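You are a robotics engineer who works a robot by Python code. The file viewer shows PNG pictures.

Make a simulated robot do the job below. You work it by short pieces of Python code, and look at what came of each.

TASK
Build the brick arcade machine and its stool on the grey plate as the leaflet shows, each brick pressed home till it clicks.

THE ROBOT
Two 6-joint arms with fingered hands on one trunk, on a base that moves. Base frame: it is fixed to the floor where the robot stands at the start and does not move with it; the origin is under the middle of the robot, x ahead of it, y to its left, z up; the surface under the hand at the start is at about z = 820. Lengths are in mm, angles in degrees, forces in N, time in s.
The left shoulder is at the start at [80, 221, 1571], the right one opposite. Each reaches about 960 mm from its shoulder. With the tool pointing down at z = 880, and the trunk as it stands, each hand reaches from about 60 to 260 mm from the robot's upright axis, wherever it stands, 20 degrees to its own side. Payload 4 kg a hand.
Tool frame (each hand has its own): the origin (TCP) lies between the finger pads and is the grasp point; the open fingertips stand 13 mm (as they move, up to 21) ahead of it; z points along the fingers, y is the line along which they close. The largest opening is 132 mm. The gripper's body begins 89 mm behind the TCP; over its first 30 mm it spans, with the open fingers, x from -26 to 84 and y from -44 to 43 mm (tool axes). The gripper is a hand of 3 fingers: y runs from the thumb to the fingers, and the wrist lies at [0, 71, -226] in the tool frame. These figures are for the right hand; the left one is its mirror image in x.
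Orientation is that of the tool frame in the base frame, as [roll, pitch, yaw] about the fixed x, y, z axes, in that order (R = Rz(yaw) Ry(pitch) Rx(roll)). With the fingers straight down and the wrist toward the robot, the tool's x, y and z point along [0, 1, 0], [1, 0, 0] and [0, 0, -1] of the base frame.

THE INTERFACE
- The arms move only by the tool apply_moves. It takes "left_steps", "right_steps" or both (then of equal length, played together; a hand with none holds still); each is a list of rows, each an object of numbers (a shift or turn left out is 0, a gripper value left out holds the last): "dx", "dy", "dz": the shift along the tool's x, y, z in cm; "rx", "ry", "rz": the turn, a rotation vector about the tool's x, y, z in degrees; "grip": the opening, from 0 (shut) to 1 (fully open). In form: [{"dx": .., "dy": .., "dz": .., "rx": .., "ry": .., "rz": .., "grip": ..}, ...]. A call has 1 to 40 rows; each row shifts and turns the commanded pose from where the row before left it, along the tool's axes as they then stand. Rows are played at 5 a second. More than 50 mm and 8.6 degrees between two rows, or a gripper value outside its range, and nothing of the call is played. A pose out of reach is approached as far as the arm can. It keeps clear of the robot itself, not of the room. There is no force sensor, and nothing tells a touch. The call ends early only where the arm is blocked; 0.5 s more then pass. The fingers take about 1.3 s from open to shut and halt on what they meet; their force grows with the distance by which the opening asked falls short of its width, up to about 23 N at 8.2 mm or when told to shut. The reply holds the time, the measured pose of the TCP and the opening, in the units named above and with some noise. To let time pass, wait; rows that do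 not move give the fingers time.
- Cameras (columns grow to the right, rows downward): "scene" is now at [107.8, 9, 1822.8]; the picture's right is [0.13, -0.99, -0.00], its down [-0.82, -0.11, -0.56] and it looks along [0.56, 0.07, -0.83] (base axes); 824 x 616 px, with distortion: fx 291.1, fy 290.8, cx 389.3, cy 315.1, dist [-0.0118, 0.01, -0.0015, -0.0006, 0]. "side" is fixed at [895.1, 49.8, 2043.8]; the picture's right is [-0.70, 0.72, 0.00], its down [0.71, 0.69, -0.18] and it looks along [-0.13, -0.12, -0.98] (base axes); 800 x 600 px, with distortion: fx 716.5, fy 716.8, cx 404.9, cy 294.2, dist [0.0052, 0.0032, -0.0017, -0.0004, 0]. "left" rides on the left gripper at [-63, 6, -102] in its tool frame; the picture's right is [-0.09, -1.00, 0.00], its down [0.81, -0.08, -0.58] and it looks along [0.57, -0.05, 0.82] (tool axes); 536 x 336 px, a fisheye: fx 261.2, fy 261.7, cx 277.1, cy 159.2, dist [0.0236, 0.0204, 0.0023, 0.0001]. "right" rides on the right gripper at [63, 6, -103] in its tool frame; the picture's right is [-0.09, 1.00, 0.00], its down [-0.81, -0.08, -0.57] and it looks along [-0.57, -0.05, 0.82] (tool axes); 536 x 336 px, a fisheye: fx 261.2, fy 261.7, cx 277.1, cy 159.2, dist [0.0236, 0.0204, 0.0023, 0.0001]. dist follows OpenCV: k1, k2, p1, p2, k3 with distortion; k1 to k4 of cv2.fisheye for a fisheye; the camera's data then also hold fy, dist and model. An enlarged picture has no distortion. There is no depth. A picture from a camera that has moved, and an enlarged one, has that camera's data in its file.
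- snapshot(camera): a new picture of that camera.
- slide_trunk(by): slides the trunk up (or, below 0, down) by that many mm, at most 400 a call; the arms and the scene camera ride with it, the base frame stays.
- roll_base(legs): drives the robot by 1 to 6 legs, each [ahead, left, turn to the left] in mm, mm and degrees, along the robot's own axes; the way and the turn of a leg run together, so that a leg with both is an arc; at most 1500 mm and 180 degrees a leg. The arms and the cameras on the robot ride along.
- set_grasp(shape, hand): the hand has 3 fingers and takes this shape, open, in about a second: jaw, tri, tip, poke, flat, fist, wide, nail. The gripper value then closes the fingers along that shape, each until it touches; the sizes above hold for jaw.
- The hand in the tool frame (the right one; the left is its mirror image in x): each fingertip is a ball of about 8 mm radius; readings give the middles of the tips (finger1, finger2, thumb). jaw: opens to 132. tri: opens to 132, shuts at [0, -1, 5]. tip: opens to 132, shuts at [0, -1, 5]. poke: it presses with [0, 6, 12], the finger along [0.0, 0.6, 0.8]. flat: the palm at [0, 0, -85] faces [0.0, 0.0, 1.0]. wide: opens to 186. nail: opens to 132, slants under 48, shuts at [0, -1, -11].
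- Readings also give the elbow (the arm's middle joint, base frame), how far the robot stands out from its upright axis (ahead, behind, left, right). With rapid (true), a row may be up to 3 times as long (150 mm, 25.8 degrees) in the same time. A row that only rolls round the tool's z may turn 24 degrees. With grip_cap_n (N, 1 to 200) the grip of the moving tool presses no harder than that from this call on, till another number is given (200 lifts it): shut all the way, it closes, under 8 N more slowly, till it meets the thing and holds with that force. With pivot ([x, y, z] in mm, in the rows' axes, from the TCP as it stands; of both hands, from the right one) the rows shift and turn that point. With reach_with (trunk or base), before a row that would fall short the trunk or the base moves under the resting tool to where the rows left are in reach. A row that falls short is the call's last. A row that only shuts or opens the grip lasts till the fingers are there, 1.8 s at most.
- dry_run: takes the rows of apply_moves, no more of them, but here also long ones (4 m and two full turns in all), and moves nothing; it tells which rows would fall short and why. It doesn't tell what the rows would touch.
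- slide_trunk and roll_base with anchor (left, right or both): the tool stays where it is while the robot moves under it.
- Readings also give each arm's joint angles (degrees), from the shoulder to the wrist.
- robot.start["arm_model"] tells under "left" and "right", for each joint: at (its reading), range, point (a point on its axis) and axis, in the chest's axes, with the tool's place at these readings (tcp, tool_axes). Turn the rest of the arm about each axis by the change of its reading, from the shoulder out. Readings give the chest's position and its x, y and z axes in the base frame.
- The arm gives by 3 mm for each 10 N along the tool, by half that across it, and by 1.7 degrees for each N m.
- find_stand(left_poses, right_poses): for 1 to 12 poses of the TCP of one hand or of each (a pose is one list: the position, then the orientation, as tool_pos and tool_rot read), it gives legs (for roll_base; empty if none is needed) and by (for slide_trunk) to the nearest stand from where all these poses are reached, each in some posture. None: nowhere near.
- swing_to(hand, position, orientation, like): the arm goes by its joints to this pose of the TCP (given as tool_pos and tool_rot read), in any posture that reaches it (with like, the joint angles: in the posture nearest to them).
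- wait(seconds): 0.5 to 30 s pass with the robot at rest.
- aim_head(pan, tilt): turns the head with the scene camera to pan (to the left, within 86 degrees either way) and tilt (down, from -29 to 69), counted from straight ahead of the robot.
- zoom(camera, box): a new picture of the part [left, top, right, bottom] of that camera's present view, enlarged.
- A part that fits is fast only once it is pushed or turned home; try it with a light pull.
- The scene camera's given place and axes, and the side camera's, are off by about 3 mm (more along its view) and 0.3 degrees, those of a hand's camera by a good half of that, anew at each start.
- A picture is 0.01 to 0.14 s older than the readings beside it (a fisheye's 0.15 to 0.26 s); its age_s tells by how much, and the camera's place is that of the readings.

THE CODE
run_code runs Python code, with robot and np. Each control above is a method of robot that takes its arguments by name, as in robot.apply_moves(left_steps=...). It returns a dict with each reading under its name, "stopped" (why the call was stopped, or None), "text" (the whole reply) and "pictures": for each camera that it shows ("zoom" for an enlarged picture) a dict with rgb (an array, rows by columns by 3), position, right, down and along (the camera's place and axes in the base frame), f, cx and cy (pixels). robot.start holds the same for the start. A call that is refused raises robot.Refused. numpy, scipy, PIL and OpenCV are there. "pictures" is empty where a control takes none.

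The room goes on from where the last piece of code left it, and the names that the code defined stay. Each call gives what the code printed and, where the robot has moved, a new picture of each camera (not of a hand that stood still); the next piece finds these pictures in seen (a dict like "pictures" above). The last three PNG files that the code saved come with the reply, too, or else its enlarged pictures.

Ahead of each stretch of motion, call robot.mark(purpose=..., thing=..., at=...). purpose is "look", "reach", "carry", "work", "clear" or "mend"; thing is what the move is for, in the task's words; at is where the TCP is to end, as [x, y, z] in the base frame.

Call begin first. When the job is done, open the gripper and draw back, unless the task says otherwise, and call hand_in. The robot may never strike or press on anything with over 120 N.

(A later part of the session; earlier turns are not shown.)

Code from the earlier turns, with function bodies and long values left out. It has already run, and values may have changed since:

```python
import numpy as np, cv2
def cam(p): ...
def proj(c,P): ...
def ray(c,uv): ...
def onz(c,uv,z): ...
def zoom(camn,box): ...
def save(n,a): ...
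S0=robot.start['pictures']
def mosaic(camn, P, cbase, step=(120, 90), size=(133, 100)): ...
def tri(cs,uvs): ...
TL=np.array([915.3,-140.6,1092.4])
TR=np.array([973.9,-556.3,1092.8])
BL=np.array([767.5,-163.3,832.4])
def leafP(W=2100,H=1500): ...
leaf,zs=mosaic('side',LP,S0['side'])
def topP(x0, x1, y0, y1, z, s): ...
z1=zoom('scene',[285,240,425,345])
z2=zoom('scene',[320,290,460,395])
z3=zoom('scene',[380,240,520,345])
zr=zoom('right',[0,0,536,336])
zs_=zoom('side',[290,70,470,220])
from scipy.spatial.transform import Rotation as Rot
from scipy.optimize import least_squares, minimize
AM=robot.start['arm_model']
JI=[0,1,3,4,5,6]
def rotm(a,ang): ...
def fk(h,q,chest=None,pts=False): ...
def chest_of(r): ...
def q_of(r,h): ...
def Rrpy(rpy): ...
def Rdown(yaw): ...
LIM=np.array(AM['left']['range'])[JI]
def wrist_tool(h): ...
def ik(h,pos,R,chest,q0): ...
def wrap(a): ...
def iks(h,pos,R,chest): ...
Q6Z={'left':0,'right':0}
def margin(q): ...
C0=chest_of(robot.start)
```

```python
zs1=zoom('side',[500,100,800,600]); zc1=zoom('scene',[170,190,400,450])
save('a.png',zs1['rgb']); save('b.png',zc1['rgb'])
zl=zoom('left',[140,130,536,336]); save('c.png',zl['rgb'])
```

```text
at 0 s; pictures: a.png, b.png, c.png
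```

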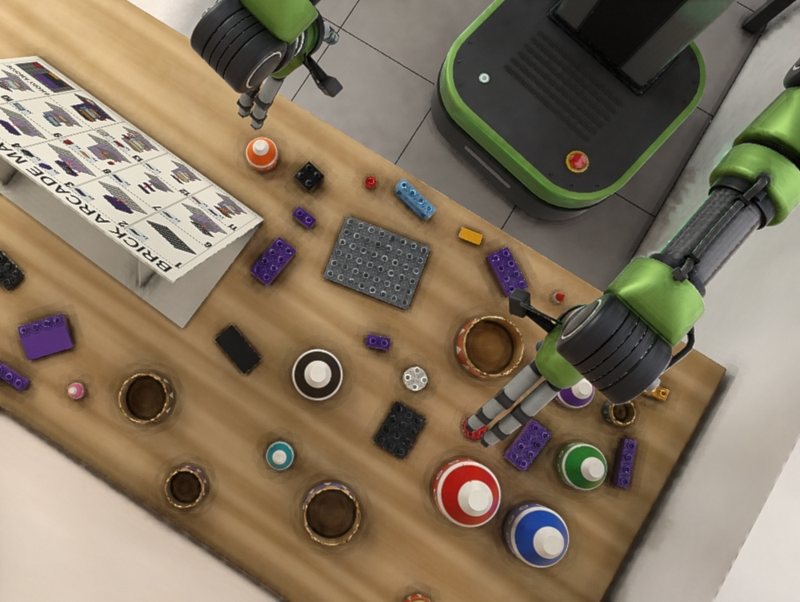

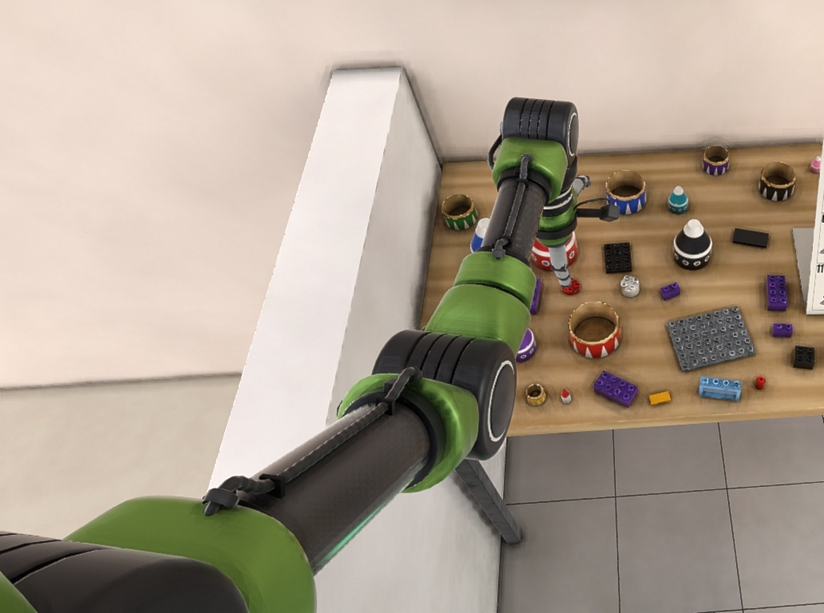

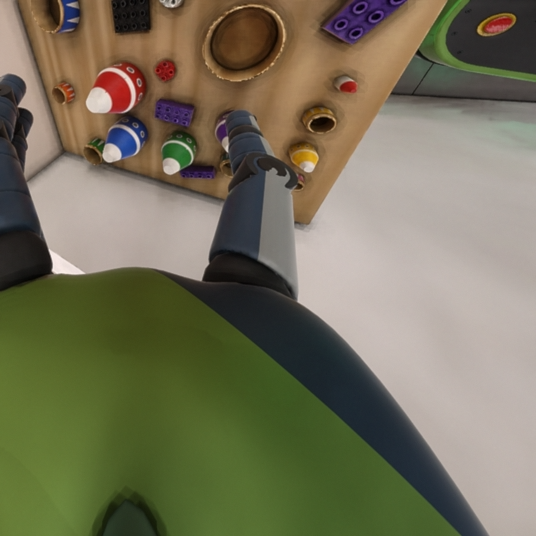

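```python
print('plate corners', [tri([z2,S0['side']],[a,b]) for a,b in []])
ZT=828
print('table left edge',onz(zs1,[(726,369),(603,600)],ZT))
print('table back edge',onz(zc1,[(442,163),(820,143)],ZT), onz(zs1,[(0,408),(285,600)],ZT))
print('table front edge',onz(zs1,[(726,369),(135,0)],ZT))
print('wall foot',onz(zc1,[(498,610),(506,470)],0),onz(zs1,[(650,235),(745,62)],0))
for z in(1000,1050,1100,1150):
    print(z,'walltop',onz(zc1,[(402,68),(326,425)],z).round(), onz(zs1,[(800,472),(724,600)],z).round())
# plate studs
top2px=lambda px,py,z=835:np.array([1250-py/2,480-px/2,z])
def side_uv(px,py): return proj(S0['side'],top2px(px,py))
for a,b in[((476,321),(897,1220)),((636,284),(1104,1134)),((597,184),(1043,987)),((443,220),(835,1073))]:
    print('stud',tri([z2,S0['side']],[a,side_uv(*b)]))
print('black doll',tri([z1,S0['side']],[(702,262),side_uv(871,761)]))
print('teal doll',tri([z1,S0['side']],[(665,175),side_uv(791,526)]))
print('orange doll',tri([z3,S0['side']],[(545,535),side_uv(1444,1113)]))
print('pink doll',tri([z3,S0['side']],[(455,99),side_uv(1326,257)]))
print('blue doll',tri([z1,S0['side']],[(181,257),side_uv(108,873)]))
L0=S0['left']
print('red doll',tri([L0,S0['side']],[(232,123),side_uv(325,819)]))
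print('blue doll',tri([L0,S0['side']],[(252,195),side_uv(108,873)]))
print('green doll',tri([L0,S0['side']],[(333,210),side_uv(152,1103)]))
print('tiny doll',tri([z2,S0['side']],[(177,383),side_uv(531,1388)]))
print('window stud',tri([z2,S0['side']],[(527,360),side_uv(969,1318)]))
print('2x4 stud',tri([z2,S0['side']],[(691,105),side_uv(1165,853)]))
print('3x4 stud',tri([z2,S0['side']],[(289,80),side_uv(584,861)]))
print('tile corner',tri([z2,S0['side']],[(387,398),side_uv(795,1340)]))
print('red cup rim',tri([z2,S0['side']],[(250,218),side_uv(575,1151)]))
zl2=zoom('left',[420,80,536,240]); save('a.png',zl2['rgb'])
zl3=zoom('left',[200,40,440,240]); save('b.png',zl3['rgb'])
```

```text
plate corners []
table left edge [[468.82357245 447.5398889  828.        ]
 [818.84042829 522.87259501 828.        ]]
table back edge [[1041.81834322  569.41003406  828.        ]
 [1197.05598208 -189.88696345  828.        ]] [[1209.33172725 -238.13593725  828.        ]
 [1113.56147951  219.56661433  828.        ]]
table front edge [[ 468.82357245  447.5398889   828.        ]
 [ 662.23556683 -539.74402747  828.        ]]
wall foot [[357.74639144 436.63568609   0.        ]
 [705.34943179 505.95728194   0.        ]] [[ 5.81761682e+01  3.84889047e+02  0.00000000e+00]
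 [-4.43868452e+02  2.71450297e+02 -2.27373675e-13]]
1000 walltop [[1111.  622. 1000.]
 [ 406.  478. 1000.]] [[ 561.  529. 1000.]
 [ 733.  555. 1000.]]
1050 walltop [[1050.  585. 1050.]
 [ 388.  450. 1050.]] [[ 577.  506. 1050.]
 [ 741.  531. 1050.]]
1100 walltop [[ 989.  548. 1100.]
 [ 370.  421. 1100.]] [[ 593.  483. 1100.]
 [ 749.  507. 1100.]]
1150 walltop [[ 928.  511. 1150.]
 [ 352.  393. 1150.]] [[ 609.  460. 1150.]
 [ 757.  482. 1150.]]
stud (array([640.55364643,  32.05350942, 837.53630893]), [0.5035564000331935, 0.503556400033186])
stud (array([683.11307542, -71.1963557 , 835.39492996]), [0.7437563777226277, 0.743756377722612])
stud (array([756.98245095, -40.22376847, 839.03205841]), [0.9613052333234781, 0.9613052333235101])
stud (array([714.16489747,  62.7284231 , 839.28062715]), [0.2701134416751167, 0.27011344167509355])
black doll (array([871.32359776,  44.86229683, 919.68334062]), [0.0016493963504086021, 0.0016493963503933918])
teal doll (array([983.4172483 ,  82.61215414, 882.77460588]), [0.49687205618325164, 0.49687205618323266])
orange doll (array([ 702.60770776, -229.12780805,  889.32605329]), [0.2623100752982384, 0.2623100752982246])
pink doll (array([1116.00435441, -177.8328508 ,  864.62236032]), [0.519227377880446, 0.5192273778804596])
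blue doll (array([819.8444254 , 397.15021209, 932.07963147]), [1.3425847222940657, 1.3425847222938248])
red doll (array([844.54400474, 298.200793  , 920.57769784]), [0.35560954075861057, 0.3556095407586514])
blue doll (array([818.74250569, 402.08877411, 911.50738845]), [0.09975059363966476, 0.09975059363973582])
green doll (array([709.97669683, 385.55270057, 895.09399489]), [1.816771491752704, 1.816771491752799])
tiny doll (array([562.08589034, 212.79458818, 857.26405096]), [1.317128841274661, 1.3171288412746345])
window stud (array([599.76007059,  -2.86518339, 869.63927436]), [0.06035167715170987, 0.06035167715170534])
2x4 stud (array([ 824.44334952, -100.39413393,  850.17255712]), [0.1852105644693483, 0.18521056446938478])
3x4 stud (array([819.65546537, 187.56705444, 836.81511828]), [0.20994210397999896, 0.20994210398009164])
tile corner (array([579.73449651,  82.96178175, 833.94278698]), [0.4204969001711183, 0.42049690017113933])
red cup rim (array([680.83926885, 188.28779642, 869.49838349]), [0.13663719208051642, 0.13663719208056885])
at 0 s; pictures: a.png, b.png
```

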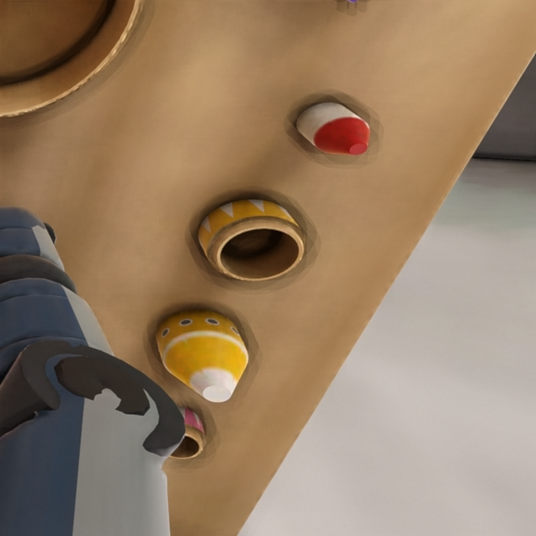

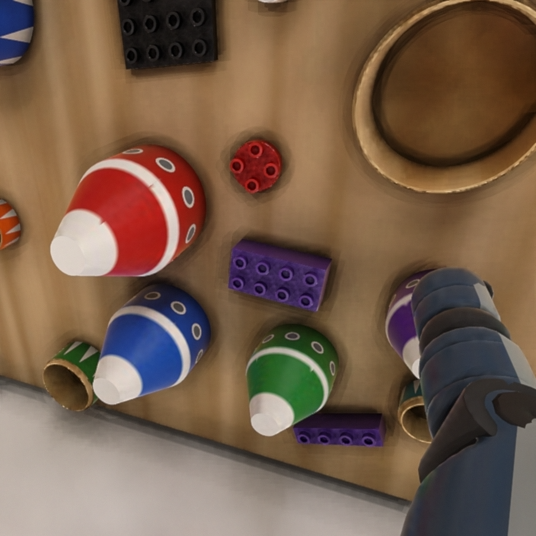

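```python
ZT=827.0
def _prep(h):
    q0=np.zeros(6); p,R,P=fk(h,q0,pts=True)
    return p,R,P
for h in('left','right'):
    p,R,P=_prep(h); print(h,np.round(p,1),np.round(R,3),np.round(P,1))
```

```text
left [ 168.5  220.9 -934.6] [[ 0.     0.764  0.646]
 [ 1.    -0.     0.   ]
 [ 0.     0.646 -0.764]] [[ 7.370e+01  2.209e+02  1.040e+02]
 [ 7.410e+01  2.209e+02  4.000e-01]
 [ 1.135e+02  2.209e+02 -3.745e+02]
 [ 7.590e+01  2.209e+02 -4.841e+02]
 [ 7.680e+01  2.209e+02 -7.166e+02]
 [ 7.710e+01  2.209e+02 -7.866e+02]]
right [ 168.4 -220.8 -934.6] [[ 0.     0.764  0.646]
 [ 1.    -0.     0.   ]
 [ 0.     0.646 -0.764]] [[ 7.370e+01 -2.208e+02  1.040e+02]
 [ 7.410e+01 -2.208e+02  4.000e-01]
 [ 1.135e+02 -2.208e+02 -3.744e+02]
 [ 7.590e+01 -2.207e+02 -4.841e+02]
 [ 7.690e+01 -2.208e+02 -7.166e+02]
 [ 7.710e+01 -2.208e+02 -7.867e+02]]
at 0 s; pictures: none, as the robot has not moved
```

```python
def axes0(h):
    m=AM[h]; R=np.eye(3); A=[]
    for j in JI:
        A.append(R@np.array(m['axis'][j])); R=R@rotm(m['axis'][j],np.radians(-m['at'][j]))
    return np.round(A,3)
print(axes0('left'),axes0('right'))
RT0=np.array([[0,0.7638,0.6455],[1,0,0],[0,0.6455,-0.7638]])
WT=np.array([0,70.7,-225.6])
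L1=np.hypot(39.4,374.9); A1=np.arctan2(39.4,374.9); L2=np.hypot(36.7,342.1); A2=np.arctan2(-36.7,342.1)
def Ry(a): c,s=np.cos(a),np.sin(a); return np.array([[c,0,s],[0,1,0],[-s,0,c]])
def Rz(a): c,s=np.cos(a),np.sin(a); return np.array([[c,-s,0],[s,c,0],[0,0,1]])
SG={h:(np.sign(axes0(h)[0][2]),np.sign(axes0(h)[3][2]),np.sign(axes0(h)[5][2])) for h in('left','right')}
def aik(h,pos,R,chest):
    cp,cR=chest; w=cR.T@(pos+R@WT-cp); Rl=cR.T@R
    sh=np.array([74.1,220.9 if h=='left' else -220.8,0.4]); d=w-sh
    az=np.arctan2(d[1],d[0]); r=np.hypot(d[0],d[1]); D=np.hypot(r,d[2])
    if D>=L1+L2-0.5: return []
    el=np.arctan2(r,-d[2])
    a=np.arccos((L1*L1+D*D-L2*L2)/(2*L1*D)); b=np.arccos((L2*L2+D*D-L1*L1)/(2*L2*D))
    q2=el-a-A1; q24=el+b-A2
    Rf=Rz(az)@Ry(-q24); M=Rf.T@Rl@RT0.T   # = Rz(a5) Ry(-q6) Rz(a7)
    be=np.arccos(np.clip(M[2,2],-1,1)); a5=np.arctan2(M[1,2],M[0,2]); a7=np.arctan2(M[2,1],-M[2,0])
    s=SG[h]; out=[]
    E=cp+cR@(sh+Rz(az)@np.array([L1*np.sin(el-a),0,-L1*np.cos(el-a)]))
    for (x,y,z) in((a5,-be,a7),(a5+np.pi,be,a7+np.pi)):
        out.append(wrap(np.degrees([s[0]*az,q2,q24-q2,s[1]*x,y,s[2]*z])))
    return out,E,cp+cR@sh,cR@Rz(az)@Ry(-q24)@Rz(a5)@np.array([0,1,0])
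ch=(C0[0]+[150,0,-200],C0[1])
for h in('left','right'):
    s=aik(h,np.array([700,0,880.]),Rdown(-120),ch); print(s[0][0].round(1),fk(h,s[0][0],ch)[0].round(1),Rot.from_matrix(fk(h,s[0][0],ch)[1]).as_euler('xyz',degrees=True).round(1))
print(aik('right',np.array(robot.start['right_tool_pos']),Rrpy(robot.start['right_tool_rot']),C0))
```

```text
[[-0.004  0.     1.   ]
 [ 0.    -1.     0.   ]
 [ 0.    -1.     0.   ]
 [-0.004  0.     1.   ]
 [ 0.    -1.     0.   ]
 [-0.004  0.     1.   ]] [[ 0.004  0.    -1.   ]
 [-0.    -1.     0.   ]
 [-0.    -1.     0.   ]
 [ 0.004 -0.    -1.   ]
 [-0.    -1.    -0.   ]
 [ 0.004  0.    -1.   ]]
[-24.3  12.3  99.6   3.8 -71.7 174.4] [701.6  -0.  880.4] [-1.796e+02  1.000e-01 -1.200e+02]
[ -32.1   17.3   92.6  -34.9  -88.4 -123.7] [701.7  -0.9 880.4] [-1.796e+02  1.000e-01 -1.200e+02]
([array([   1.58850641,   47.84082095,   25.02885977,   -1.11079341,
       -112.94557821,   -1.64841421]), array([  1.58850641,  47.84082095,  25.02885977, 178.88920659,
       112.94557821, 178.35158579])], array([ 383.61352864, -229.53697635, 1348.07659476]), array([  80.20148, -221.1    , 1571.62583]), array([ 0.02193955,  0.99958613, -0.01860721]))
at 0 s; pictures: none, as the robot has not moved
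```

```python
CS=S0['side']
def t2w(px,py,z): # point in the first top picture, at true height z
    P=top2px(px,py); d=P-CS['position']; return CS['position']+d*(z-CS['position'][2])/d[2]
HB,HP,HS,PIT=19.2,6.4,3.4,16.0
def pc(studs,h):
    Q=np.array([t2w(a,b,ZT+h+HS) for a,b in studs]); return Q
def mk(name,nx,ny,h,corner_studs):
    # corner_studs: two pairs along the long axis: a->b, c->d
    Q=pc(corner_studs,h); c=Q.mean(0); d=(Q[1]-Q[0])+(Q[-1]-Q[-2])
    return dict(name=name,nx=nx,ny=ny,h=h,x=c[0],y=c[1],z=ZT,th=np.degrees(np.arctan2(d[1],d[0])))
PC={}
for p in [mk('p24R',4,2,HB,[(1171,950),(1165,853),(1203,948),(1197,851)]),
 mk('p24L',4,2,HB,[(311,1074),(304,977),(343,1072),(336,975)]),
 mk('p24F',4,2,HB,[(645,1310),(736,1346),(633,1340),(724,1375)]),
 mk('p12L',2,1,HB,[(798,951),(826,934)]),mk('p12R',2,1,HB,[(1193,1054),(1226,1052)]),
 mk('k22',2,2,HB,[(1267,1133),(1300,1133),(1267,1166),(1300,1166)]),
 mk('k24',4,2,HP,[(1677,333),(1773,332),(1678,365),(1774,364)]),
 mk('k34',4,3,HP,[(584,861),(563,768),(647,847),(626,754)]),
 mk('p14L',4,1,HB,[(125,1217),(77,1132)]),mk('p14R',4,1,HB,[(1448,167),(1543,147)]),
 mk('win',4,1,2*HB,[(969,1318),(1068,1319)]),
 mk('k44',4,4,HP,[(1636,163),(1727,128),(1671,253),(1761,218)]),
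 mk('slope',4,3,HB,[(1499,358),(1545,273)]),
 mk('plate',8,6,HP,[(897,1220),(1104,1134),(835,1073),(1043,987)]),
 mk('otile',2,1,HP,[(801,1354),(858,1329)]),mk('ktile',4,2,HP,[(1015,651),(1142,658)]),
 mk('r11',1,1,HB,[(1143,1261),(1143.1,1261)]),mk('w22',2,2,HB,[(656,922),(688,928),(650,953),(682,959)]),
 mk('r22',2,2,HP,[(449,945),(481,952),(443,960),(475,967)])]:
    PC[p['name']]=p
PC['o14']=dict(name='o14',nx=4,ny=1,h=HB,x=573,y=374,z=ZT,th=-72)
s=PC['slope']; s['th']=s['th']; a=np.radians(s['th']+90); s['x']+=16*np.cos(a); s['y']+=16*np.sin(a)
PC['r22'].update(x=773,y=247)
for k,p in PC.items(): print(k,round(p['x'],1),round(p['y'],1),round(p['th'],1))
# dolls: x,y,r,h, cone?
DOLL=[(871,45,35,93,1),(983,83,19,56,1),(703,-229,26,63,1),(1116,-178,12,38,1),(819,398,41,95,1),(844,298,46,100,1),(710,386,32,72,1),
(648,309,28,66,1),(562,213,8,31,1),(681,188,43,43,0),(622,374,21,25,0),(988,181,39,40,0),(1098,20,27,32,0),(1054,-102,35,36,0),(575,263,16,22,0),(562,320,16,42,1),(560,350,11,16,0)]
print(onz(zl2,[(250,250),(215,393),(185,445),(357,149)],850).round())
print(onz(z2,[(105,386)],847).round())
def sd_env(P,skip=(),extra=(),built=None):
    # signed distance of points to the room; returns (d, label)
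    P=np.atleast_2d(P); D={}
    D['wallB']=-((P[:,0]-1113.6)*0.9788+(P[:,1]-219.6)*0.2048)
    dl=-((P[:,0]-469)*(-0.2048)+(P[:,1]-450)*0.9788); dz=P[:,2]-1090
    D['wallL']=np.where((dl>0)&(dz>0),np.hypot(dl,dz),np.maximum(dl,dz))
    e1=(TR-TL)/np.linalg.norm(TR-TL); e2=(BL-TL)/np.linalg.norm(BL-TL); n=np.cross(e1,e2)
    q=P-TL; a=q@e1; b=q@e2; c=q@n
    D['leaf']=np.sqrt(np.maximum(np.maximum(-a,a-420),0)**2+np.maximum(np.maximum(-b,b-300),0)**2+c*c)-3
    for i,(x,y,r,h,cone) in enumerate(DOLL):
        rr=np.hypot(P[:,0]-x,P[:,1]-y); zz=P[:,2]-ZT
        if cone:
            ds=[np.hypot(np.maximum(rr-ri,0),np.maximum(zz-hi,0)) for ri,hi in((r,0.45*h),(0.8*r,0.65*h),(0.55*r,0.85*h),(0.33*r,h))]
            D['doll%d'%i]=np.min(ds,0)
        else: D['doll%d'%i]=np.hypot(np.maximum(rr-r,0),np.maximum(zz-h,0))
    for p in [v for k,v in PC.items() if k not in skip]+list(extra):
        t=np.radians(p['th']); dx=P[:,0]-p['x']; dy=P[:,1]-p['y']
        a=np.abs(dx*np.cos(t)+dy*np.sin(t))-p['nx']*8; b=np.abs(-dx*np.sin(t)+dy*np.cos(t))-p['ny']*8; c=P[:,2]-p['z']-p['h']-HS
        D[p['name']]=np.sqrt(np.maximum(a,0)**2+np.maximum(b,0)**2+np.maximum(c,0)**2)
    return D
def hand_spheres(h,w):
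    S=[]; y=w/2+8
    for t,(yy,zz,r) in enumerate([(y,9,8),(y+4,-3,9),(y+8,-16,11),(max(y+8,0.6*y+25),-35,12),(0.4*y+30,-55,12),(0.2*y+32,-75,12)]):
        S+=[(12,yy,zz,r),(-12,yy,zz,r),(0,-yy,zz,r+0.5)]
    for yy in(-20,0,20):
        for zz in(-110,-135): S.append((0,yy,zz,30))
    m=1 if h=='right' else -1
    S+=[(m*70,7,-112,18),(m*48,6,-120,12)]
    for t in(0.15,0.4,0.65): S.append((0,71*t,-141-85*t,42))
    return np.array(S,float)
def clearance(h,pos,R,w,chest=None,skip=(),extra=(),sol=None):
    S=hand_spheres(h,w); P=pos+S[:,:3]@R.T; r=S[:,3]; lab=['fing']*18+['palm']*6+['cam']*2+['link']*3
    W=pos+R@WT
    if sol is not None:
        _,E,sh,ax=sol; add=[W+ax*22,W-ax*22]+[W+(E-W)*t for t in(0.2,0.35,0.5,0.65,0.8,1)]+[E+(sh-E)*t for t in(0.25,0.5)]
        P=np.vstack([P,add]); r=np.r_[r,[55,55,55,45,42,50,58,75,60,55]]; lab+=['wrist']*2+['fore']*6+['upper']*2
    D=sd_env(P,skip,extra); best=(1e9,)
    for k,d in D.items():
        i=np.argmin(d-r)
        if d[i]-r[i]<best[0]: best=(round(float(d[i]-r[i]),1),k,lab[i])
    return best
def evalpose(h,pos,yaw,w,chest,skip=(),extra=()):
    R=Rdown(yaw); s=aik(h,np.asarray(pos,float),R,chest)
    if not s: return None
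    return round(margin(s[0][0])),clearance(h,np.asarray(pos,float),R,w,chest,skip,extra,s),s[0][0].round()
def chest_at(x,y,hd,z): return (np.array([x,y,z])+Rz(np.radians(hd))@[6.8,0,0],Rz(np.radians(hd))@C0[1])
def table(ch,names=None):
    for k,p in PC.items():
        if k=='plate' or (names and k not in names): continue
        out=[]
        for h in('left','right'):
            for gi,(off,w) in enumerate([(90,p['nx']*16),(0,p['ny']*16),(270,p['nx']*16),(180,p['ny']*16)]):
                yaw=float(wrap(p['th']+off)); e=evalpose(h,[p['x'],p['y'],ZT+21],yaw,w+14,ch,skip=(k,))
                if e and e[0]>1: out.append('%s %s y%d m%d %s'%(h[0],'LONG' if gi%2==0 else 'short',yaw,e[0],e[1]))
        print(k,' | '.join(out))
    for h in('left','right'):
        print(h,[(yaw,[ (e[0] if e else None) for e in [evalpose(h,[700,10,z],yaw,70,ch,skip=('plate',)) for z in(850,980)]]) for yaw in(22.8,-67.2,-157.2,112.8)])
for st in[(200,0,0,1480),(330,0,0,1560),(400,0,0,1400)]:
    print('=====',st); table(chest_at(*st))
```

```text
50 m21 (-72.7, 'wallL', 'wrist')
p14R 
win l short y-90 m43 (21.4, 'plate', 'fing') | l LONG y179 m42 (7.1, 'r11', 'fing') | r LONG y0 m38 (-3.3, 'r11', 'fing') | r short y-90 m38 (21.4, 'plate', 'fing')
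k44 
slope 
otile l short y-66 m42 (21.8, 'p24F', 'fing') | l LONG y-156 m42 (-6.3, 'p24F', 'fing') | r LONG y23 m31 (1.4, 'p24F', 'fing') | r short y-66 m22 (21.8, 'p24F', 'fing') | r LONG y-156 m8 (-6.3, 'p24F', 'fing')
ktile r short y-93 m15 (23.5, 'leaf', 'wrist')
r11 l LONG y0 m2 (4.4, 'win', 'fing') | l short y-90 m48 (7.9, 'win', 'fing') | l LONG y-180 m47 (-7.1, 'win', 'fing') | r LONG y0 m30 (4.4, 'win', 'fing') | r short y-90 m24 (7.9, 'win', 'fing') | r LONG y-180 m5 (-7.1, 'win', 'fing')
w22 l LONG y-10 m26 (9.0, 'p12L', 'fing') | l LONG y169 m24 (7.7, 'k34', 'fing') | r LONG y-10 m38 (9.0, 'p12L', 'fing') | r short y-100 m36 (3.7, 'k34', 'fing')
r22 l LONG y-12 m32 (6.5, 'doll5', 'fing') | l short y-102 m15 (10.3, 'doll5', 'fing') | l LONG y167 m16 (-3.8, 'doll5', 'fing')
o14 l LONG y18 m22 (-8.0, 'doll15', 'fing') | l short y-72 m8 (-8.0, 'doll16', 'fing') | l LONG y-162 m11 (-45.1, 'wallL', 'wrist')
left [(22.8, [0, -20]), (-67.2, [46, 28]), (-157.2, [46, 32]), (112.8, [3, -16])]
right [(22.8, [25, 9]), (-67.2, [1, -1]), (-157.2, [19, 2]), (112.8, [-5, -28])]
===== (330, 0, 0, 1560)
p24R l LONG y-86 m53 (8.0, 'p12R', 'fing') | l short y-176 m52 (-10.4, 'leaf', 'fing') | r LONG y93 m5 (-29.3, 'leaf', 'wrist') | r short y3 m37 (-9.8, 'leaf', 'fing') | r LONG y-86 m15 (8.0, 'p12R', 'fing') | r short y-176 m23 (-10.4, 'leaf', 'fing')
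p24L l short y4 m34 (-0.6, 'doll6', 'fing') | l LONG y-85 m15 (-3.7, 'doll5', 'fing') | l short y-175 m21 (-4.8, 'doll6', 'fing')
p24F l LONG y-21 m22 (-1.0, 'otile', 'fing') | l short y-111 m6 (35.0, 'doll9', 'fing') | l LONG y158 m27 (6.8, 'otile', 'fing') | r short y-111 m32 (35.0, 'doll9', 'fing') | r LONG y158 m3 (6.8, 'otile', 'fing') | r short y68 m27 (24.9, 'doll9', 'fing')
p12L l LONG y31 m8 (14.4, 'doll0', 'fing') | l short y-58 m53 (23.2, 'plate', 'fing') | l LONG y-148 m52 (10.6, 'w22', 'fing') | l short y121 m12 (18.9, 'w22', 'fing') | r LONG y31 m38 (14.4, 'doll0', 'fing') | r short y-58 m6 (23.2, 'plate', 'fing') | r LONG y-148 m31 (10.6, 'w22', 'fing')
p12R l LONG y3 m19 (12.9, 'k22', 'fing') | l short y-86 m52 (-0.1, 'k22', 'fing') | l LONG y-176 m54 (14.1, 'plate', 'fing') | l short y93 m20 (8.0, 'p24R', 'fing') | r LONG y3 m35 (12.9, 'k22', 'fing') | r short y-86 m20 (-0.1, 'k22', 'fing') | r LONG y-176 m19 (14.1, 'plate', 'fing')
k22 l LONG y0 m18 (0.4, 'doll2', 'fing') | l short y-90 m45 (11.4, 'p12R', 'fing') | l LONG y-180 m50 (4.7, 'doll2', 'fing') | l short y90 m21 (1.0, 'p12R', 'fing') | r LONG y0 m34 (0.4, 'doll2', 'fing') | r short y-90 m20 (11.4, 'p12R', 'fing') | r LONG y-180 m19 (4.7, 'doll2', 'fing')
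k24 
k34 l LONG y102 m10 (-1.2, 'w22', 'fing') | l short y12 m23 (17.5, 'doll5', 'fing') | l LONG y-77 m26 (-7.6, 'w22', 'fing') | l short y-167 m42 (15.2, 'doll5', 'fing') | r LONG y-77 m18 (-7.6, 'w22', 'fing')
p14L l short y29 m32 (-11.0, 'doll6', 'fing') | l LONG y-60 m11 (-17.8, 'wallL', 'cam') | l short y-150 m22 (-69.5, 'wallL', 'wrist')
p14R 
win l LONG y0 m3 (-3.3, 'r11', 'fing') | l short y-90 m43 (21.4, 'plate', 'fing') | l LONG y179 m50 (7.1, 'r11', 'fing') | l short y89 m8 (17.8, 'plate', 'fing') | r LONG y0 m45 (-3.3, 'r11', 'fing') | r short y-90 m46 (21.4, 'plate', 'fing') | r LONG y179 m4 (7.1, 'r11', 'fing') | r short y89 m5 (17.8, 'plate', 'fing')
k44 
slope 
otile l short y-66 m41 (21.8, 'p24F', 'fing') | l LONG y-156 m37 (-6.3, 'p24F', 'fing') | l short y113 m13 (10.7, 'p24F', 'fing') | r LONG y23 m50 (1.4, 'p24F', 'fing') | r short y-66 m39 (21.8, 'p24F', 'fing') | r LONG y-156 m10 (-6.3, 'p24F', 'fing') | r short y113 m3 (10.7, 'p24F', 'fing')
ktile l short y-93 m28 (36.1, 'leaf', 'wrist') | r LONG y-3 m31 (-42.8, 'leaf', 'wrist') | r short y-93 m32 (23.6, 'leaf', 'wrist')
r11 l LONG y0 m5 (4.4, 'win', 'fing') | l short y-90 m42 (7.9, 'win', 'fing') | l LONG y-180 m49 (-7.1, 'win', 'fing') | l short y90 m12 (19.4, 'win', 'fing') | r LONG y0 m45 (4.4, 'win', 'fing') | r short y-90 m41 (7.9, 'win', 'fing') | r LONG y-180 m10 (-7.1, 'win', 'fing')
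w22 l LONG y-10 m28 (9.0, 'p12L', 'fing') | l LONG y169 m29 (7.7, 'k34', 'fing') | r LONG y-10 m52 (9.0, 'p12L', 'fing') | r short y-100 m46 (3.7, 'k34', 'fing')
r22 l LONG y-12 m38 (6.5, 'doll5', 'fing') | l short y-102 m23 (10.3, 'doll5', 'fing') | l LONG y167 m19 (-3.8, 'doll5', 'fing') | r LONG y-12 m20 (6.5, 'doll5', 'fing')
o14 l LONG y18 m41 (-8.0, 'doll15', 'fing') | l short y-72 m36 (-8.0, 'doll16', 'fing') | l LONG y-162 m12 (-41.0, 'wallL', 'wrist')
left [(22.8, [3, -18]), (-67.2, [47, 30]), (-157.2, [45, 33]), (112.8, [12, -7])]
right [(22.8, [37, 21]), (-67.2, [22, 14]), (-157.2, [20, 2]), (112.8, [1, -22])]
===== (400, 0, 0, 1400)
p24R l LONG y-86 m35 (8.0, 'p12R', 'fing') | l short y-176 m39 (-10.4, 'leaf', 'fing') | r short y3 m16 (-9.8, 'leaf', 'fing') | r LONG y-86 m13 (8.0, 'p12R', 'fing')
p24L l short y4 m16 (-0.6, 'doll6', 'fing') | l LONG y-85 m15 (-3.7, 'doll5', 'fing') | r LONG y94 m13 (-7.5, 'doll5', 'fing') | r short y4 m30 (-0.6, 'doll6', 'fing') | r LONG y-85 m37 (-3.7, 'doll5', 'fing')
p24F l short y-111 m10 (-28.3, 'wallL', 'fore') | l LONG y158 m13 (6.8, 'otile', 'fing') | r short y-111 m4 (35.0, 'doll9', 'fing') | r short y68 m10 (24.9, 'doll9', 'fing')
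p12L l short y-58 m27 (23.2, 'plate', 'fing') | l LONG y-148 m28 (10.6, 'w22', 'fing') | r LONG y31 m17 (14.4, 'doll0', 'fing') | r short y-58 m9 (23.2, 'plate', 'fing')
p12R l short y-86 m29 (-0.1, 'k22', 'fing') | l LONG y-176 m31 (14.1, 'plate', 'fing') | r LONG y3 m17 (12.9, 'k22', 'fing') | r short y-86 m19 (-0.1, 'k22', 'fing')
k22 l short y-90 m26 (11.4, 'p12R', 'fing') | l LONG y-180 m26 (4.7, 'doll2', 'fing') | r LONG y0 m16 (0.4, 'doll2', 'fing') | r short y-90 m14 (11.4, 'p12R', 'fing')
k24 r LONG y0 m21 (-19.2, 'leaf', 'fore') | r short y-89 m13 (-56.0, 'leaf', 'fore') | r LONG y-179 m33 (-28.3, 'leaf', 'fore')
k34 l LONG y-77 m17 (-7.6, 'w22', 'fing') | l short y-167 m19 (15.2, 'doll5', 'fing') | r short y12 m36 (17.5, 'doll5', 'fing') | r LONG y-77 m34 (-7.6, 'w22', 'fing')
p14L l short y29 m17 (-11.0, 'doll6', 'fing') | l LONG y-60 m19 (-17.8, 'wallL', 'cam') | r short y29 m35 (-11.0, 'doll6', 'fing') | r LONG y-60 m29 (-9.0, 'doll10', 'fing')
p14R r short y-78 m17 (-23.7, 'leaf', 'fore')
win l short y-90 m23 (21.4, 'plate', 'fing') | l LONG y179 m20 (7.1, 'r11', 'fing') | r LONG y0 m16 (-3.3, 'r11', 'fing') | r short y-90 m19 (21.4, 'plate', 'fing')
k44 r short y-68 m29 (-13.7, 'leaf', 'fore')
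slope r short y-28 m38 (-39.6, 'leaf', 'fore') | r LONG y-118 m25 (-44.2, 'leaf', 'fore')
otile l short y-66 m10 (-4.8, 'wallL', 'fore') | l LONG y-156 m10 (-50.1, 'wallL', 'fore') | r LONG y23 m25 (1.4, 'p24F', 'fing') | r short y-66 m25 (21.8, 'p24F', 'fing')
ktile l short y-93 m28 (30.3, 'leaf', 'wrist') | l LONG y176 m31 (18.7, 'doll0', 'fing') | r LONG y-3 m25 (-34.2, 'leaf', 'wrist') | r short y-93 m21 (22.6, 'leaf', 'wrist')
r11 l short y-90 m22 (7.9, 'win', 'fing') | l LONG y-180 m24 (-7.1, 'win', 'fing') | r LONG y0 m15 (4.4, 'win', 'fing') | r short y-90 m14 (7.9, 'win', 'fing')
w22 l LONG y-10 m4 (9.0, 'p12L', 'fing') | l LONG y169 m8 (7.7, 'k34', 'fing') | r LONG y-10 m27 (9.0, 'p12L', 'fing') | r short y-100 m29 (3.7, 'k34', 'fing')
r22 l LONG y-12 m17 (6.5, 'doll5', 'fing') | l short y-102 m17 (10.3, 'doll5', 'fing') | r LONG y-12 m17 (6.5, 'doll5', 'fing') | r short y-102 m28 (10.3, 'doll5', 'fing') | r short y77 m8 (-0.5, 'doll5', 'fing')
o14 l LONG y18 m14 (-8.0, 'doll15', 'fing') | l short y-72 m13 (-8.0, 'doll16', 'fing') | r LONG y18 m27 (-8.0, 'doll15', 'fing') | r short y-72 m20 (-8.0, 'doll16', 'fing') | r short y108 m16 (-9.0, 'doll10', 'fing')
left [(22.8, [-27, -46]), (-67.2, [21, 3]), (-157.2, [23, 5]), (112.8, [-8, -24])]
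right [(22.8, [21, 3]), (-67.2, [23, 7]), (-157.2, [-8, -24]), (112.8, [-26, -46])]
at 0 s; pictures: none, as the robot has not moved
```

```python
for k,p in PC.items(): print(k,round(p['x'],1),round(p['y'],1),round(p['th'],1),end='; ')
print(onz(zl2,[(250,250),(215,393),(185,445),(357,149)],850).round(), onz(z2,[(105,386)],847).round())
def armclr(h,pos,yaw,ch):
    R=Rdown(yaw); s=aik(h,np.asarray(pos,float),R,ch)
    if not s: return -99,-99
    _,E,sh,ax=s; W=pos+R@WT
    P=np.array([W+ax*22,W-ax*22]+[W+(E-W)*t for t in(0.2,0.35,0.5,0.65,0.8,1)]); r=np.array([55,55,55,45,42,50,58,75])
    D=sd_env(P,skip=list(PC))
    q=s[0][0]; mg=min(margin(q),q[2]-15)
    return mg,min(np.min(D[k]-r) for k in('leaf','wallB','wallL'))
DOLL_=DOLL; DOLL=[]
far=[('k24',[0.5,-179.5]),('p14R',[-78]),('k44',[-68,22,-158]),('slope',[-119,61])]
for x in(430,470,510,550):
  for y in(-120,-60,0):
    for hd in(0,):
        res=[]
        for k,yaws in far:
            p=PC[k]; best=(-999,)
            for yaw in yaws:
                for z in range(1380,1590,20):
                    mg,cl=armclr('right',np.array([p['x'],p['y'],ZT+21]),yaw,chest_at(x,y,hd,z))
                    mg2,cl2=armclr('right',np.array([p['x'],p['y'],ZT+60]),yaw,chest_at(x,y,hd,z))
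                    sc=min(mg*5,cl,mg2*5)
                    if sc>best[0]: best=(round(sc),yaw,z,round(mg),round(cl))
            res.append(best)
        pl=[[round(armclr(h,np.array([700,10,z]),yaw,chest_at(x,y,hd,1580))[0]) for z in(850,980)] for h,yaw in(('left',-67.2),('left',-157.2),('right',22.8),('right',-67.2),('right',-157.2))]
        print(x,y,hd,res,pl)
DOLL=DOLL_
```

```text
p24R 800.9 -110.0 3.5; p24L 739.7 315.0 4.1; p24F 582.4 136.7 -111.3; p12L 780.2 73.7 -58.7; p12R 725.6 -122.6 -86.5; k22 677.9 -159.2 -90.0; k24 1075.5 -382.1 -89.4; k34 846.3 177.3 12.7; p14L 665.6 424.9 29.5; p14R 1168.2 -263.9 -78.1; win 599.3 -27.0 -90.6; k44 1154.4 -368.8 -68.9; slope 1097.5 -262.9 -28.4; plate 698.5 -4.8 -67.5; otile 579.7 65.2 -66.3; ktile 922.7 -59.1 -93.2; r11 622.8 -89.8 -90.0; w22 781.1 144.3 -100.6; r22 773 247 -102.3; o14 573 374 -72; [[564. 265. 850.]
 [541. 331. 850.]
 [536. 362. 850.]
 [558. 221. 850.]] [559. 261. 847.]
430 -120 0 [(13, -179.5, 1520, 3, 13), (6, -78, 1480, 4, 19), (19, -158, 1440, 6, 19), (-8, -119, 1540, 16, -8)] [[39, 24], [38, 24], [54, 38], [38, 38], [15, -6]]
430 -60 0 [(14, -179.5, 1520, 3, 14), (14, -78, 1480, 12, 14), (18, -158, 1440, 8, 18), (-2, -119, 1560, 8, -2)] [[45, 29], [41, 25], [52, 35], [43, 37], [14, -6]]
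430 0 0 [(0, -179.5, 1500, 14, 0), (19, -78, 1480, 9, 19), (5, -158, 1420, 15, 5), (-3, -119, 1560, 11, -3)] [[40, 24], [34, 23], [47, 30], [46, 31], [15, -4]]
470 -120 0 [(14, -179.5, 1560, 11, 14), (4, -78, 1520, 3, 18), (34, -158, 1500, 7, 34), (-4, -119, 1580, 17, -4)] [[35, 22], [33, 21], [49, 41], [32, 32], [12, -9]]
470 -60 0 [(15, -179.5, 1560, 11, 15), (19, -78, 1540, 4, 37), (35, -158, 1500, 8, 35), (-6, -119, 1580, 23, -6)] [[41, 26], [36, 23], [55, 36], [35, 35], [11, -9]]
470 0 0 [(4, -179.5, 1540, 19, 4), (19, -78, 1520, 18, 19), (19, -158, 1480, 17, 19), (-6, -119, 1580, 24, -6)] [[36, 19], [23, 14], [49, 31], [40, 29], [12, -7]]
510 -120 0 [(7, -179.5, 1580, 24, 7), (7, -78, 1580, 3, 46), (34, -158, 1540, 15, 34), (1, 61, 1500, 12, 1)] [[33, 21], [28, 19], [43, 40], [25, 25], [10, -12]]
510 -60 0 [(8, -179.5, 1580, 24, 8), (41, -78, 1580, 9, 41), (35, -158, 1540, 16, 35), (-3, 61, 1500, 10, -1)] [[31, 19], [32, 21], [49, 34], [27, 27], [8, -12]]
510 0 0 [(13, -179.5, 1580, 20, 13), (28, -78, 1560, 21, 28), (36, -158, 1540, 11, 36), (-7, 61, 1500, 10, -3)] [[28, 14], [5, 1], [45, 28], [30, 28], [9, -11]]
550 -120 0 [(-4, -179.5, 1580, 39, -4), (-3, -78, 1580, 1, 23), (32, -158, 1580, 17, 32), (1, 61, 1520, 8, 1)] [[20, 16], [23, 13], [36, 36], [18, 18], [8, -14]]
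550 -60 0 [(0, 0.5, 1580, 27, 0), (22, -78, 1580, 15, 22), (34, -158, 1580, 17, 34), (-1, 61, 1540, 11, -1)] [[19, 11], [1, -2], [41, 32], [18, 18], [6, -15]]
550 0 0 [(15, 0.5, 1580, 14, 15), (24, -78, 1580, 29, 24), (35, -158, 1580, 13, 35), (-3, 61, 1540, 11, -3)] [[18, 8], [4, 1], [42, 26], [19, 18], [6, -14]]
at 0 s; pictures: none, as the robot has not moved
```

```python
def arm_spheres(W,sol):
    _,E,sh,ax=sol; f=(E-W); Lf=np.linalg.norm(f); f=f/Lf
    n=np.cross(E-sh,W-E); n/=np.linalg.norm(n)
    c=[rotm(n,s*A2)@f for s in(1,-1)]; c=min(c,key=lambda v:np.linalg.norm(W+v*Lf-sh))
    P=[W+ax*25,W-ax*25]+[W+c*t for t in(50,75,100,125,150,175,200,230,260)]+[E]+[E+(sh-E)*t for t in(0.25,0.5)]
    return np.array(P),np.array([48,48,46,44,42,38,36,36,40,50,52,72,58,52.])
def room(P):
    D={}
    D['wallB']=-((P[:,0]-1113.6)*0.9788+(P[:,1]-219.6)*0.2048)
    dl=-((P[:,0]-469)*(-0.2048)+(P[:,1]-450)*0.9788); dz=P[:,2]-1090
    D['wallL']=np.where((dl>0)&(dz>0),np.hypot(dl,dz),np.maximum(dl,dz))
    e1=(TR-TL)/np.linalg.norm(TR-TL); e2=(BL-TL)/np.linalg.norm(BL-TL); n=np.cross(e1,e2)
    q=P-TL; a=q@e1; b=q@e2; c=q@n
    D['leaf']=np.sqrt(np.maximum(np.maximum(-a,a-420),0)**2+np.maximum(np.maximum(-b,b-300),0)**2+c*c)-3
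    return D
def armclr(h,pos,yaw,ch,R=None):
    if R is None: R=Rdown(yaw)
    s=aik(h,np.asarray(pos,float),R,ch)
    if not s: return -99,-99
    P,r=arm_spheres(pos+R@WT,s); D=room(P)
    q=s[0][0]; mg=min(margin(q),q[2]-15)
    return mg,min(np.min(D[k]-r) for k in D)
def bestfar(k,yaws,x,y,hd,hs=('left','right')):
    p=PC[k]; best=(-999,)
    for h in hs:
      for yaw in yaws:
        for z in range(1400,1590,20):
            ch=chest_at(x,y,hd,z)
            mg,cl=armclr(h,np.array([p['x'],p['y'],ZT+21]),yaw,ch)
            if mg<-50: continue
            mg2,cl2=armclr(h,np.array([p['x'],p['y'],ZT+60]),yaw,ch)
            sc=min(mg*5,cl,mg2*5)
            if sc>best[0]: best=(round(sc),h[0],yaw,z,round(mg),round(cl))
    return best
for hd in(-30,-15,0,15):
  for x in(450,520,590):
    for y in(-200,-80,40):
        print(x,y,hd,[bestfar(k,yaws,x,y,hd) for k,yaws in[('k24',[0.5,-179.5]),('p14R',[-78]),('slope',[-119,61]),('slope',[152,-28])]])
```

```text
450 -200 -30 [(39, 'l', -179.5, 1560, 18, 39), (51, 'l', -78, 1560, 14, 51), (1, 'l', -119, 1580, 2, 5), (29, 'l', -28, 1560, 19, 29)]
450 -80 -30 [(38, 'l', -179.5, 1480, 14, 38), (50, 'l', -78, 1480, 15, 50), (27, 'l', -119, 1580, 11, 28), (31, 'l', -28, 1480, 13, 31)]
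450 40 -30 [(-999,), (-999,), (20, 'l', -119, 1480, 16, 20), (9, 'l', 152, 1400, 13, 9)]
520 -200 -30 [(36, 'l', -179.5, 1580, 35, 36), (51, 'l', -78, 1580, 34, 51), (1, 'r', -119, 1480, 8, 1), (28, 'l', -28, 1580, 35, 28)]
520 -80 -30 [(50, 'l', -179.5, 1540, 17, 50), (50, 'l', -78, 1540, 21, 50), (19, 'l', -119, 1580, 16, 19), (42, 'l', -28, 1540, 15, 42)]
520 40 -30 [(43, 'l', -179.5, 1420, 11, 43), (49, 'l', -78, 1440, 10, 50), (33, 'l', -119, 1540, 16, 33), (24, 'l', -28, 1400, 16, 24)]
590 -200 -30 [(46, 'l', 0.5, 1580, 10, 46), (45, 'l', -78, 1580, 50, 45), (15, 'r', -119, 1560, 9, 15), (28, 'l', -28, 1580, 29, 28)]
590 -80 -30 [(59, 'l', -179.5, 1580, 22, 59), (50, 'l', -78, 1560, 34, 50), (22, 'l', -119, 1580, 25, 22), (51, 'l', -28, 1580, 20, 51)]
590 40 -30 [(61, 'l', -179.5, 1480, 13, 61), (49, 'l', -78, 1500, 13, 49), (41, 'l', -119, 1580, 18, 41), (48, 'l', -28, 1460, 18, 48)]
450 -200 -15 [(37, 'l', -179.5, 1500, 9, 37), (40, 'l', -78, 1480, 18, 40), (-6, 'r', -119, 1460, 13, -6), (27, 'l', -28, 1500, 11, 27)]
450 -80 -15 [(14, 'r', -179.5, 1460, 9, 14), (22, 'r', -78, 1420, 7, 24), (15, 'l', -119, 1520, 3, 27), (13, 'l', 152, 1420, 8, 13)]
450 40 -15 [(12, 'r', -179.5, 1440, 11, 12), (13, 'r', -78, 1400, 14, 13), (-4, 'r', -119, 1500, 19, -4), (14, 'r', -28, 1460, 3, 14)]
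520 -200 -15 [(44, 'l', -179.5, 1560, 17, 44), (51, 'l', -78, 1540, 26, 51), (5, 'r', -119, 1540, 17, 5), (35, 'l', -28, 1560, 17, 35)]
520 -80 -15 [(38, 'l', -179.5, 1460, 17, 38), (41, 'l', -78, 1480, 8, 50), (24, 'l', -119, 1560, 19, 24), (32, 'l', -28, 1460, 14, 32)]
520 40 -15 [(33, 'r', -179.5, 1540, 7, 34), (32, 'r', -78, 1500, 19, 32), (23, 'l', -119, 1460, 15, 23), (21, 'r', 152, 1480, 10, 21)]
590 -200 -15 [(44, 'l', -179.5, 1580, 33, 44), (50, 'l', -78, 1580, 33, 50), (10, 'r', 61, 1500, 14, 10), (35, 'l', -28, 1580, 32, 35)]
590 -80 -15 [(52, 'l', -179.5, 1520, 19, 52), (50, 'l', -78, 1520, 24, 50), (26, 'l', -119, 1580, 27, 26), (44, 'l', -28, 1520, 16, 44)]
590 40 -15 [(27, 'r', -179.5, 1580, 27, 27), (54, 'r', -78, 1580, 19, 54), (37, 'l', -119, 1520, 14, 37), (21, 'r', 152, 1520, 20, 21)]
450 -200 0 [(20, 'r', -179.5, 1520, 15, 20), (8, 'l', -78, 1400, 2, 42), (7, 'r', -119, 1540, 14, 7), (16, 'r', -28, 1540, 12, 16)]
450 -80 0 [(28, 'r', -179.5, 1540, 10, 28), (33, 'r', -78, 1500, 10, 33), (18, 'r', -119, 1580, 6, 18), (19, 'r', 152, 1440, 14, 19)]
450 40 0 [(28, 'r', -179.5, 1520, 11, 28), (45, 'r', -78, 1500, 9, 45), (17, 'r', -119, 1580, 10, 17), (21, 'r', 152, 1460, 13, 21)]
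520 -200 0 [(28, 'l', -179.5, 1500, 6, 42), (43, 'l', -78, 1480, 18, 43), (9, 'r', 61, 1500, 14, 9), (32, 'l', -28, 1500, 6, 32)]
520 -80 0 [(22, 'r', -179.5, 1580, 29, 22), (43, 'r', -78, 1580, 15, 52), (18, 'l', -119, 1500, 14, 18), (19, 'r', 152, 1500, 13, 19)]
520 40 0 [(32, 'r', -179.5, 1580, 21, 32), (46, 'r', -78, 1560, 23, 46), (-3, 'r', -119, 1580, 32, -3), (21, 'r', 152, 1520, 23, 21)]
590 -200 0 [(50, 'l', -179.5, 1560, 13, 50), (50, 'l', -78, 1540, 25, 50), (11, 'r', 61, 1540, 13, 11), (41, 'l', -28, 1560, 12, 41)]
590 -80 0 [(32, 'l', -179.5, 1440, 18, 32), (50, 'l', -78, 1460, 14, 50), (30, 'l', -119, 1560, 16, 30), (32, 'l', -28, 1440, 16, 32)]
590 40 0 [(26, 'r', 0.5, 1580, 23, 26), (36, 'r', -78, 1580, 35, 36), (25, 'l', -119, 1440, 15, 25), (21, 'r', 152, 1560, 23, 21)]
450 -200 15 [(29, 'r', -179.5, 1580, 18, 29), (-36, 'r', -78, 1560, -7, 54), (9, 'r', 61, 1480, 11, 9), (15, 'r', 152, 1480, 12, 15)]
450 -80 15 [(28, 'r', -179.5, 1580, 21, 28), (45, 'r', -78, 1560, 19, 45), (1, 'r', 61, 1500, 11, 4), (19, 'r', 152, 1500, 16, 19)]
450 40 15 [(31, 'r', -179.5, 1560, 19, 31), (43, 'r', -78, 1540, 21, 43), (1, 'r', -119, 1580, 28, 1), (34, 'r', -28, 1580, 7, 34)]
520 -200 15 [(16, 'l', -179.5, 1400, 12, 16), (35, 'l', -78, 1400, 7, 35), (9, 'r', 61, 1540, 13, 9), (14, 'l', 152, 1400, 13, 14)]
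520 -80 15 [(13, 'r', -179.5, 1580, 43, 13), (34, 'r', -78, 1580, 16, 34), (7, 'l', -119, 1420, 7, 7), (19, 'r', 152, 1540, 15, 19)]
520 40 15 [(27, 'r', 0.5, 1560, 17, 27), (44, 'r', -78, 1580, 33, 44), (0, 'r', 61, 1560, 12, 0), (21, 'r', 152, 1580, 27, 21)]
590 -200 15 [(31, 'l', -179.5, 1500, 6, 43), (43, 'l', -78, 1480, 19, 43), (10, 'r', 61, 1560, 11, 10), (30, 'l', -28, 1500, 6, 34)]
590 -80 15 [(8, 'r', 0.5, 1580, 22, 8), (23, 'r', -78, 1580, 14, 23), (20, 'l', -119, 1500, 14, 20), (19, 'r', 152, 1560, 14, 19)]
590 40 15 [(26, 'r', 0.5, 1580, 19, 26), (33, 'r', -78, 1580, 40, 33), (-6, 'r', 61, 1580, 7, 0), (19, 'r', 152, 1580, 26, 19)]
at 0 s; pictures: none, as the robot has not moved
```

```python
print(tri([S0['scene'],S0['side']],[(363.5,495.5),(628.5,234)]), tri([S0['scene'],S0['side']],[(423,505),(551.5,165)]))
zz=zoom('side',[500,0,800,290]); save('a.png',zz['rgb'])
zc2=zoom('scene',[290,340,690,616]); save('b.png',zc2['rgb'])
print(robot.find_stand(left_poses=[[1097,-263,848,180,0,-119],[700,10,850,180,0,-157]])['text'])
```

```text
(array([154.03339439, 129.89402608, 270.50484291]), [3.809073022436072, 3.8090730224360847]) (array([ 151.79271836, -138.67190199,  264.86961061]), [0.9544770182808375, 0.9544770182808444])
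legs: [[525.0, -150.0, 0.0], [0.0, 0.0, -15.0]]
by: -200.0
at 0 s; pictures: scene, side, a.png, b.png
```

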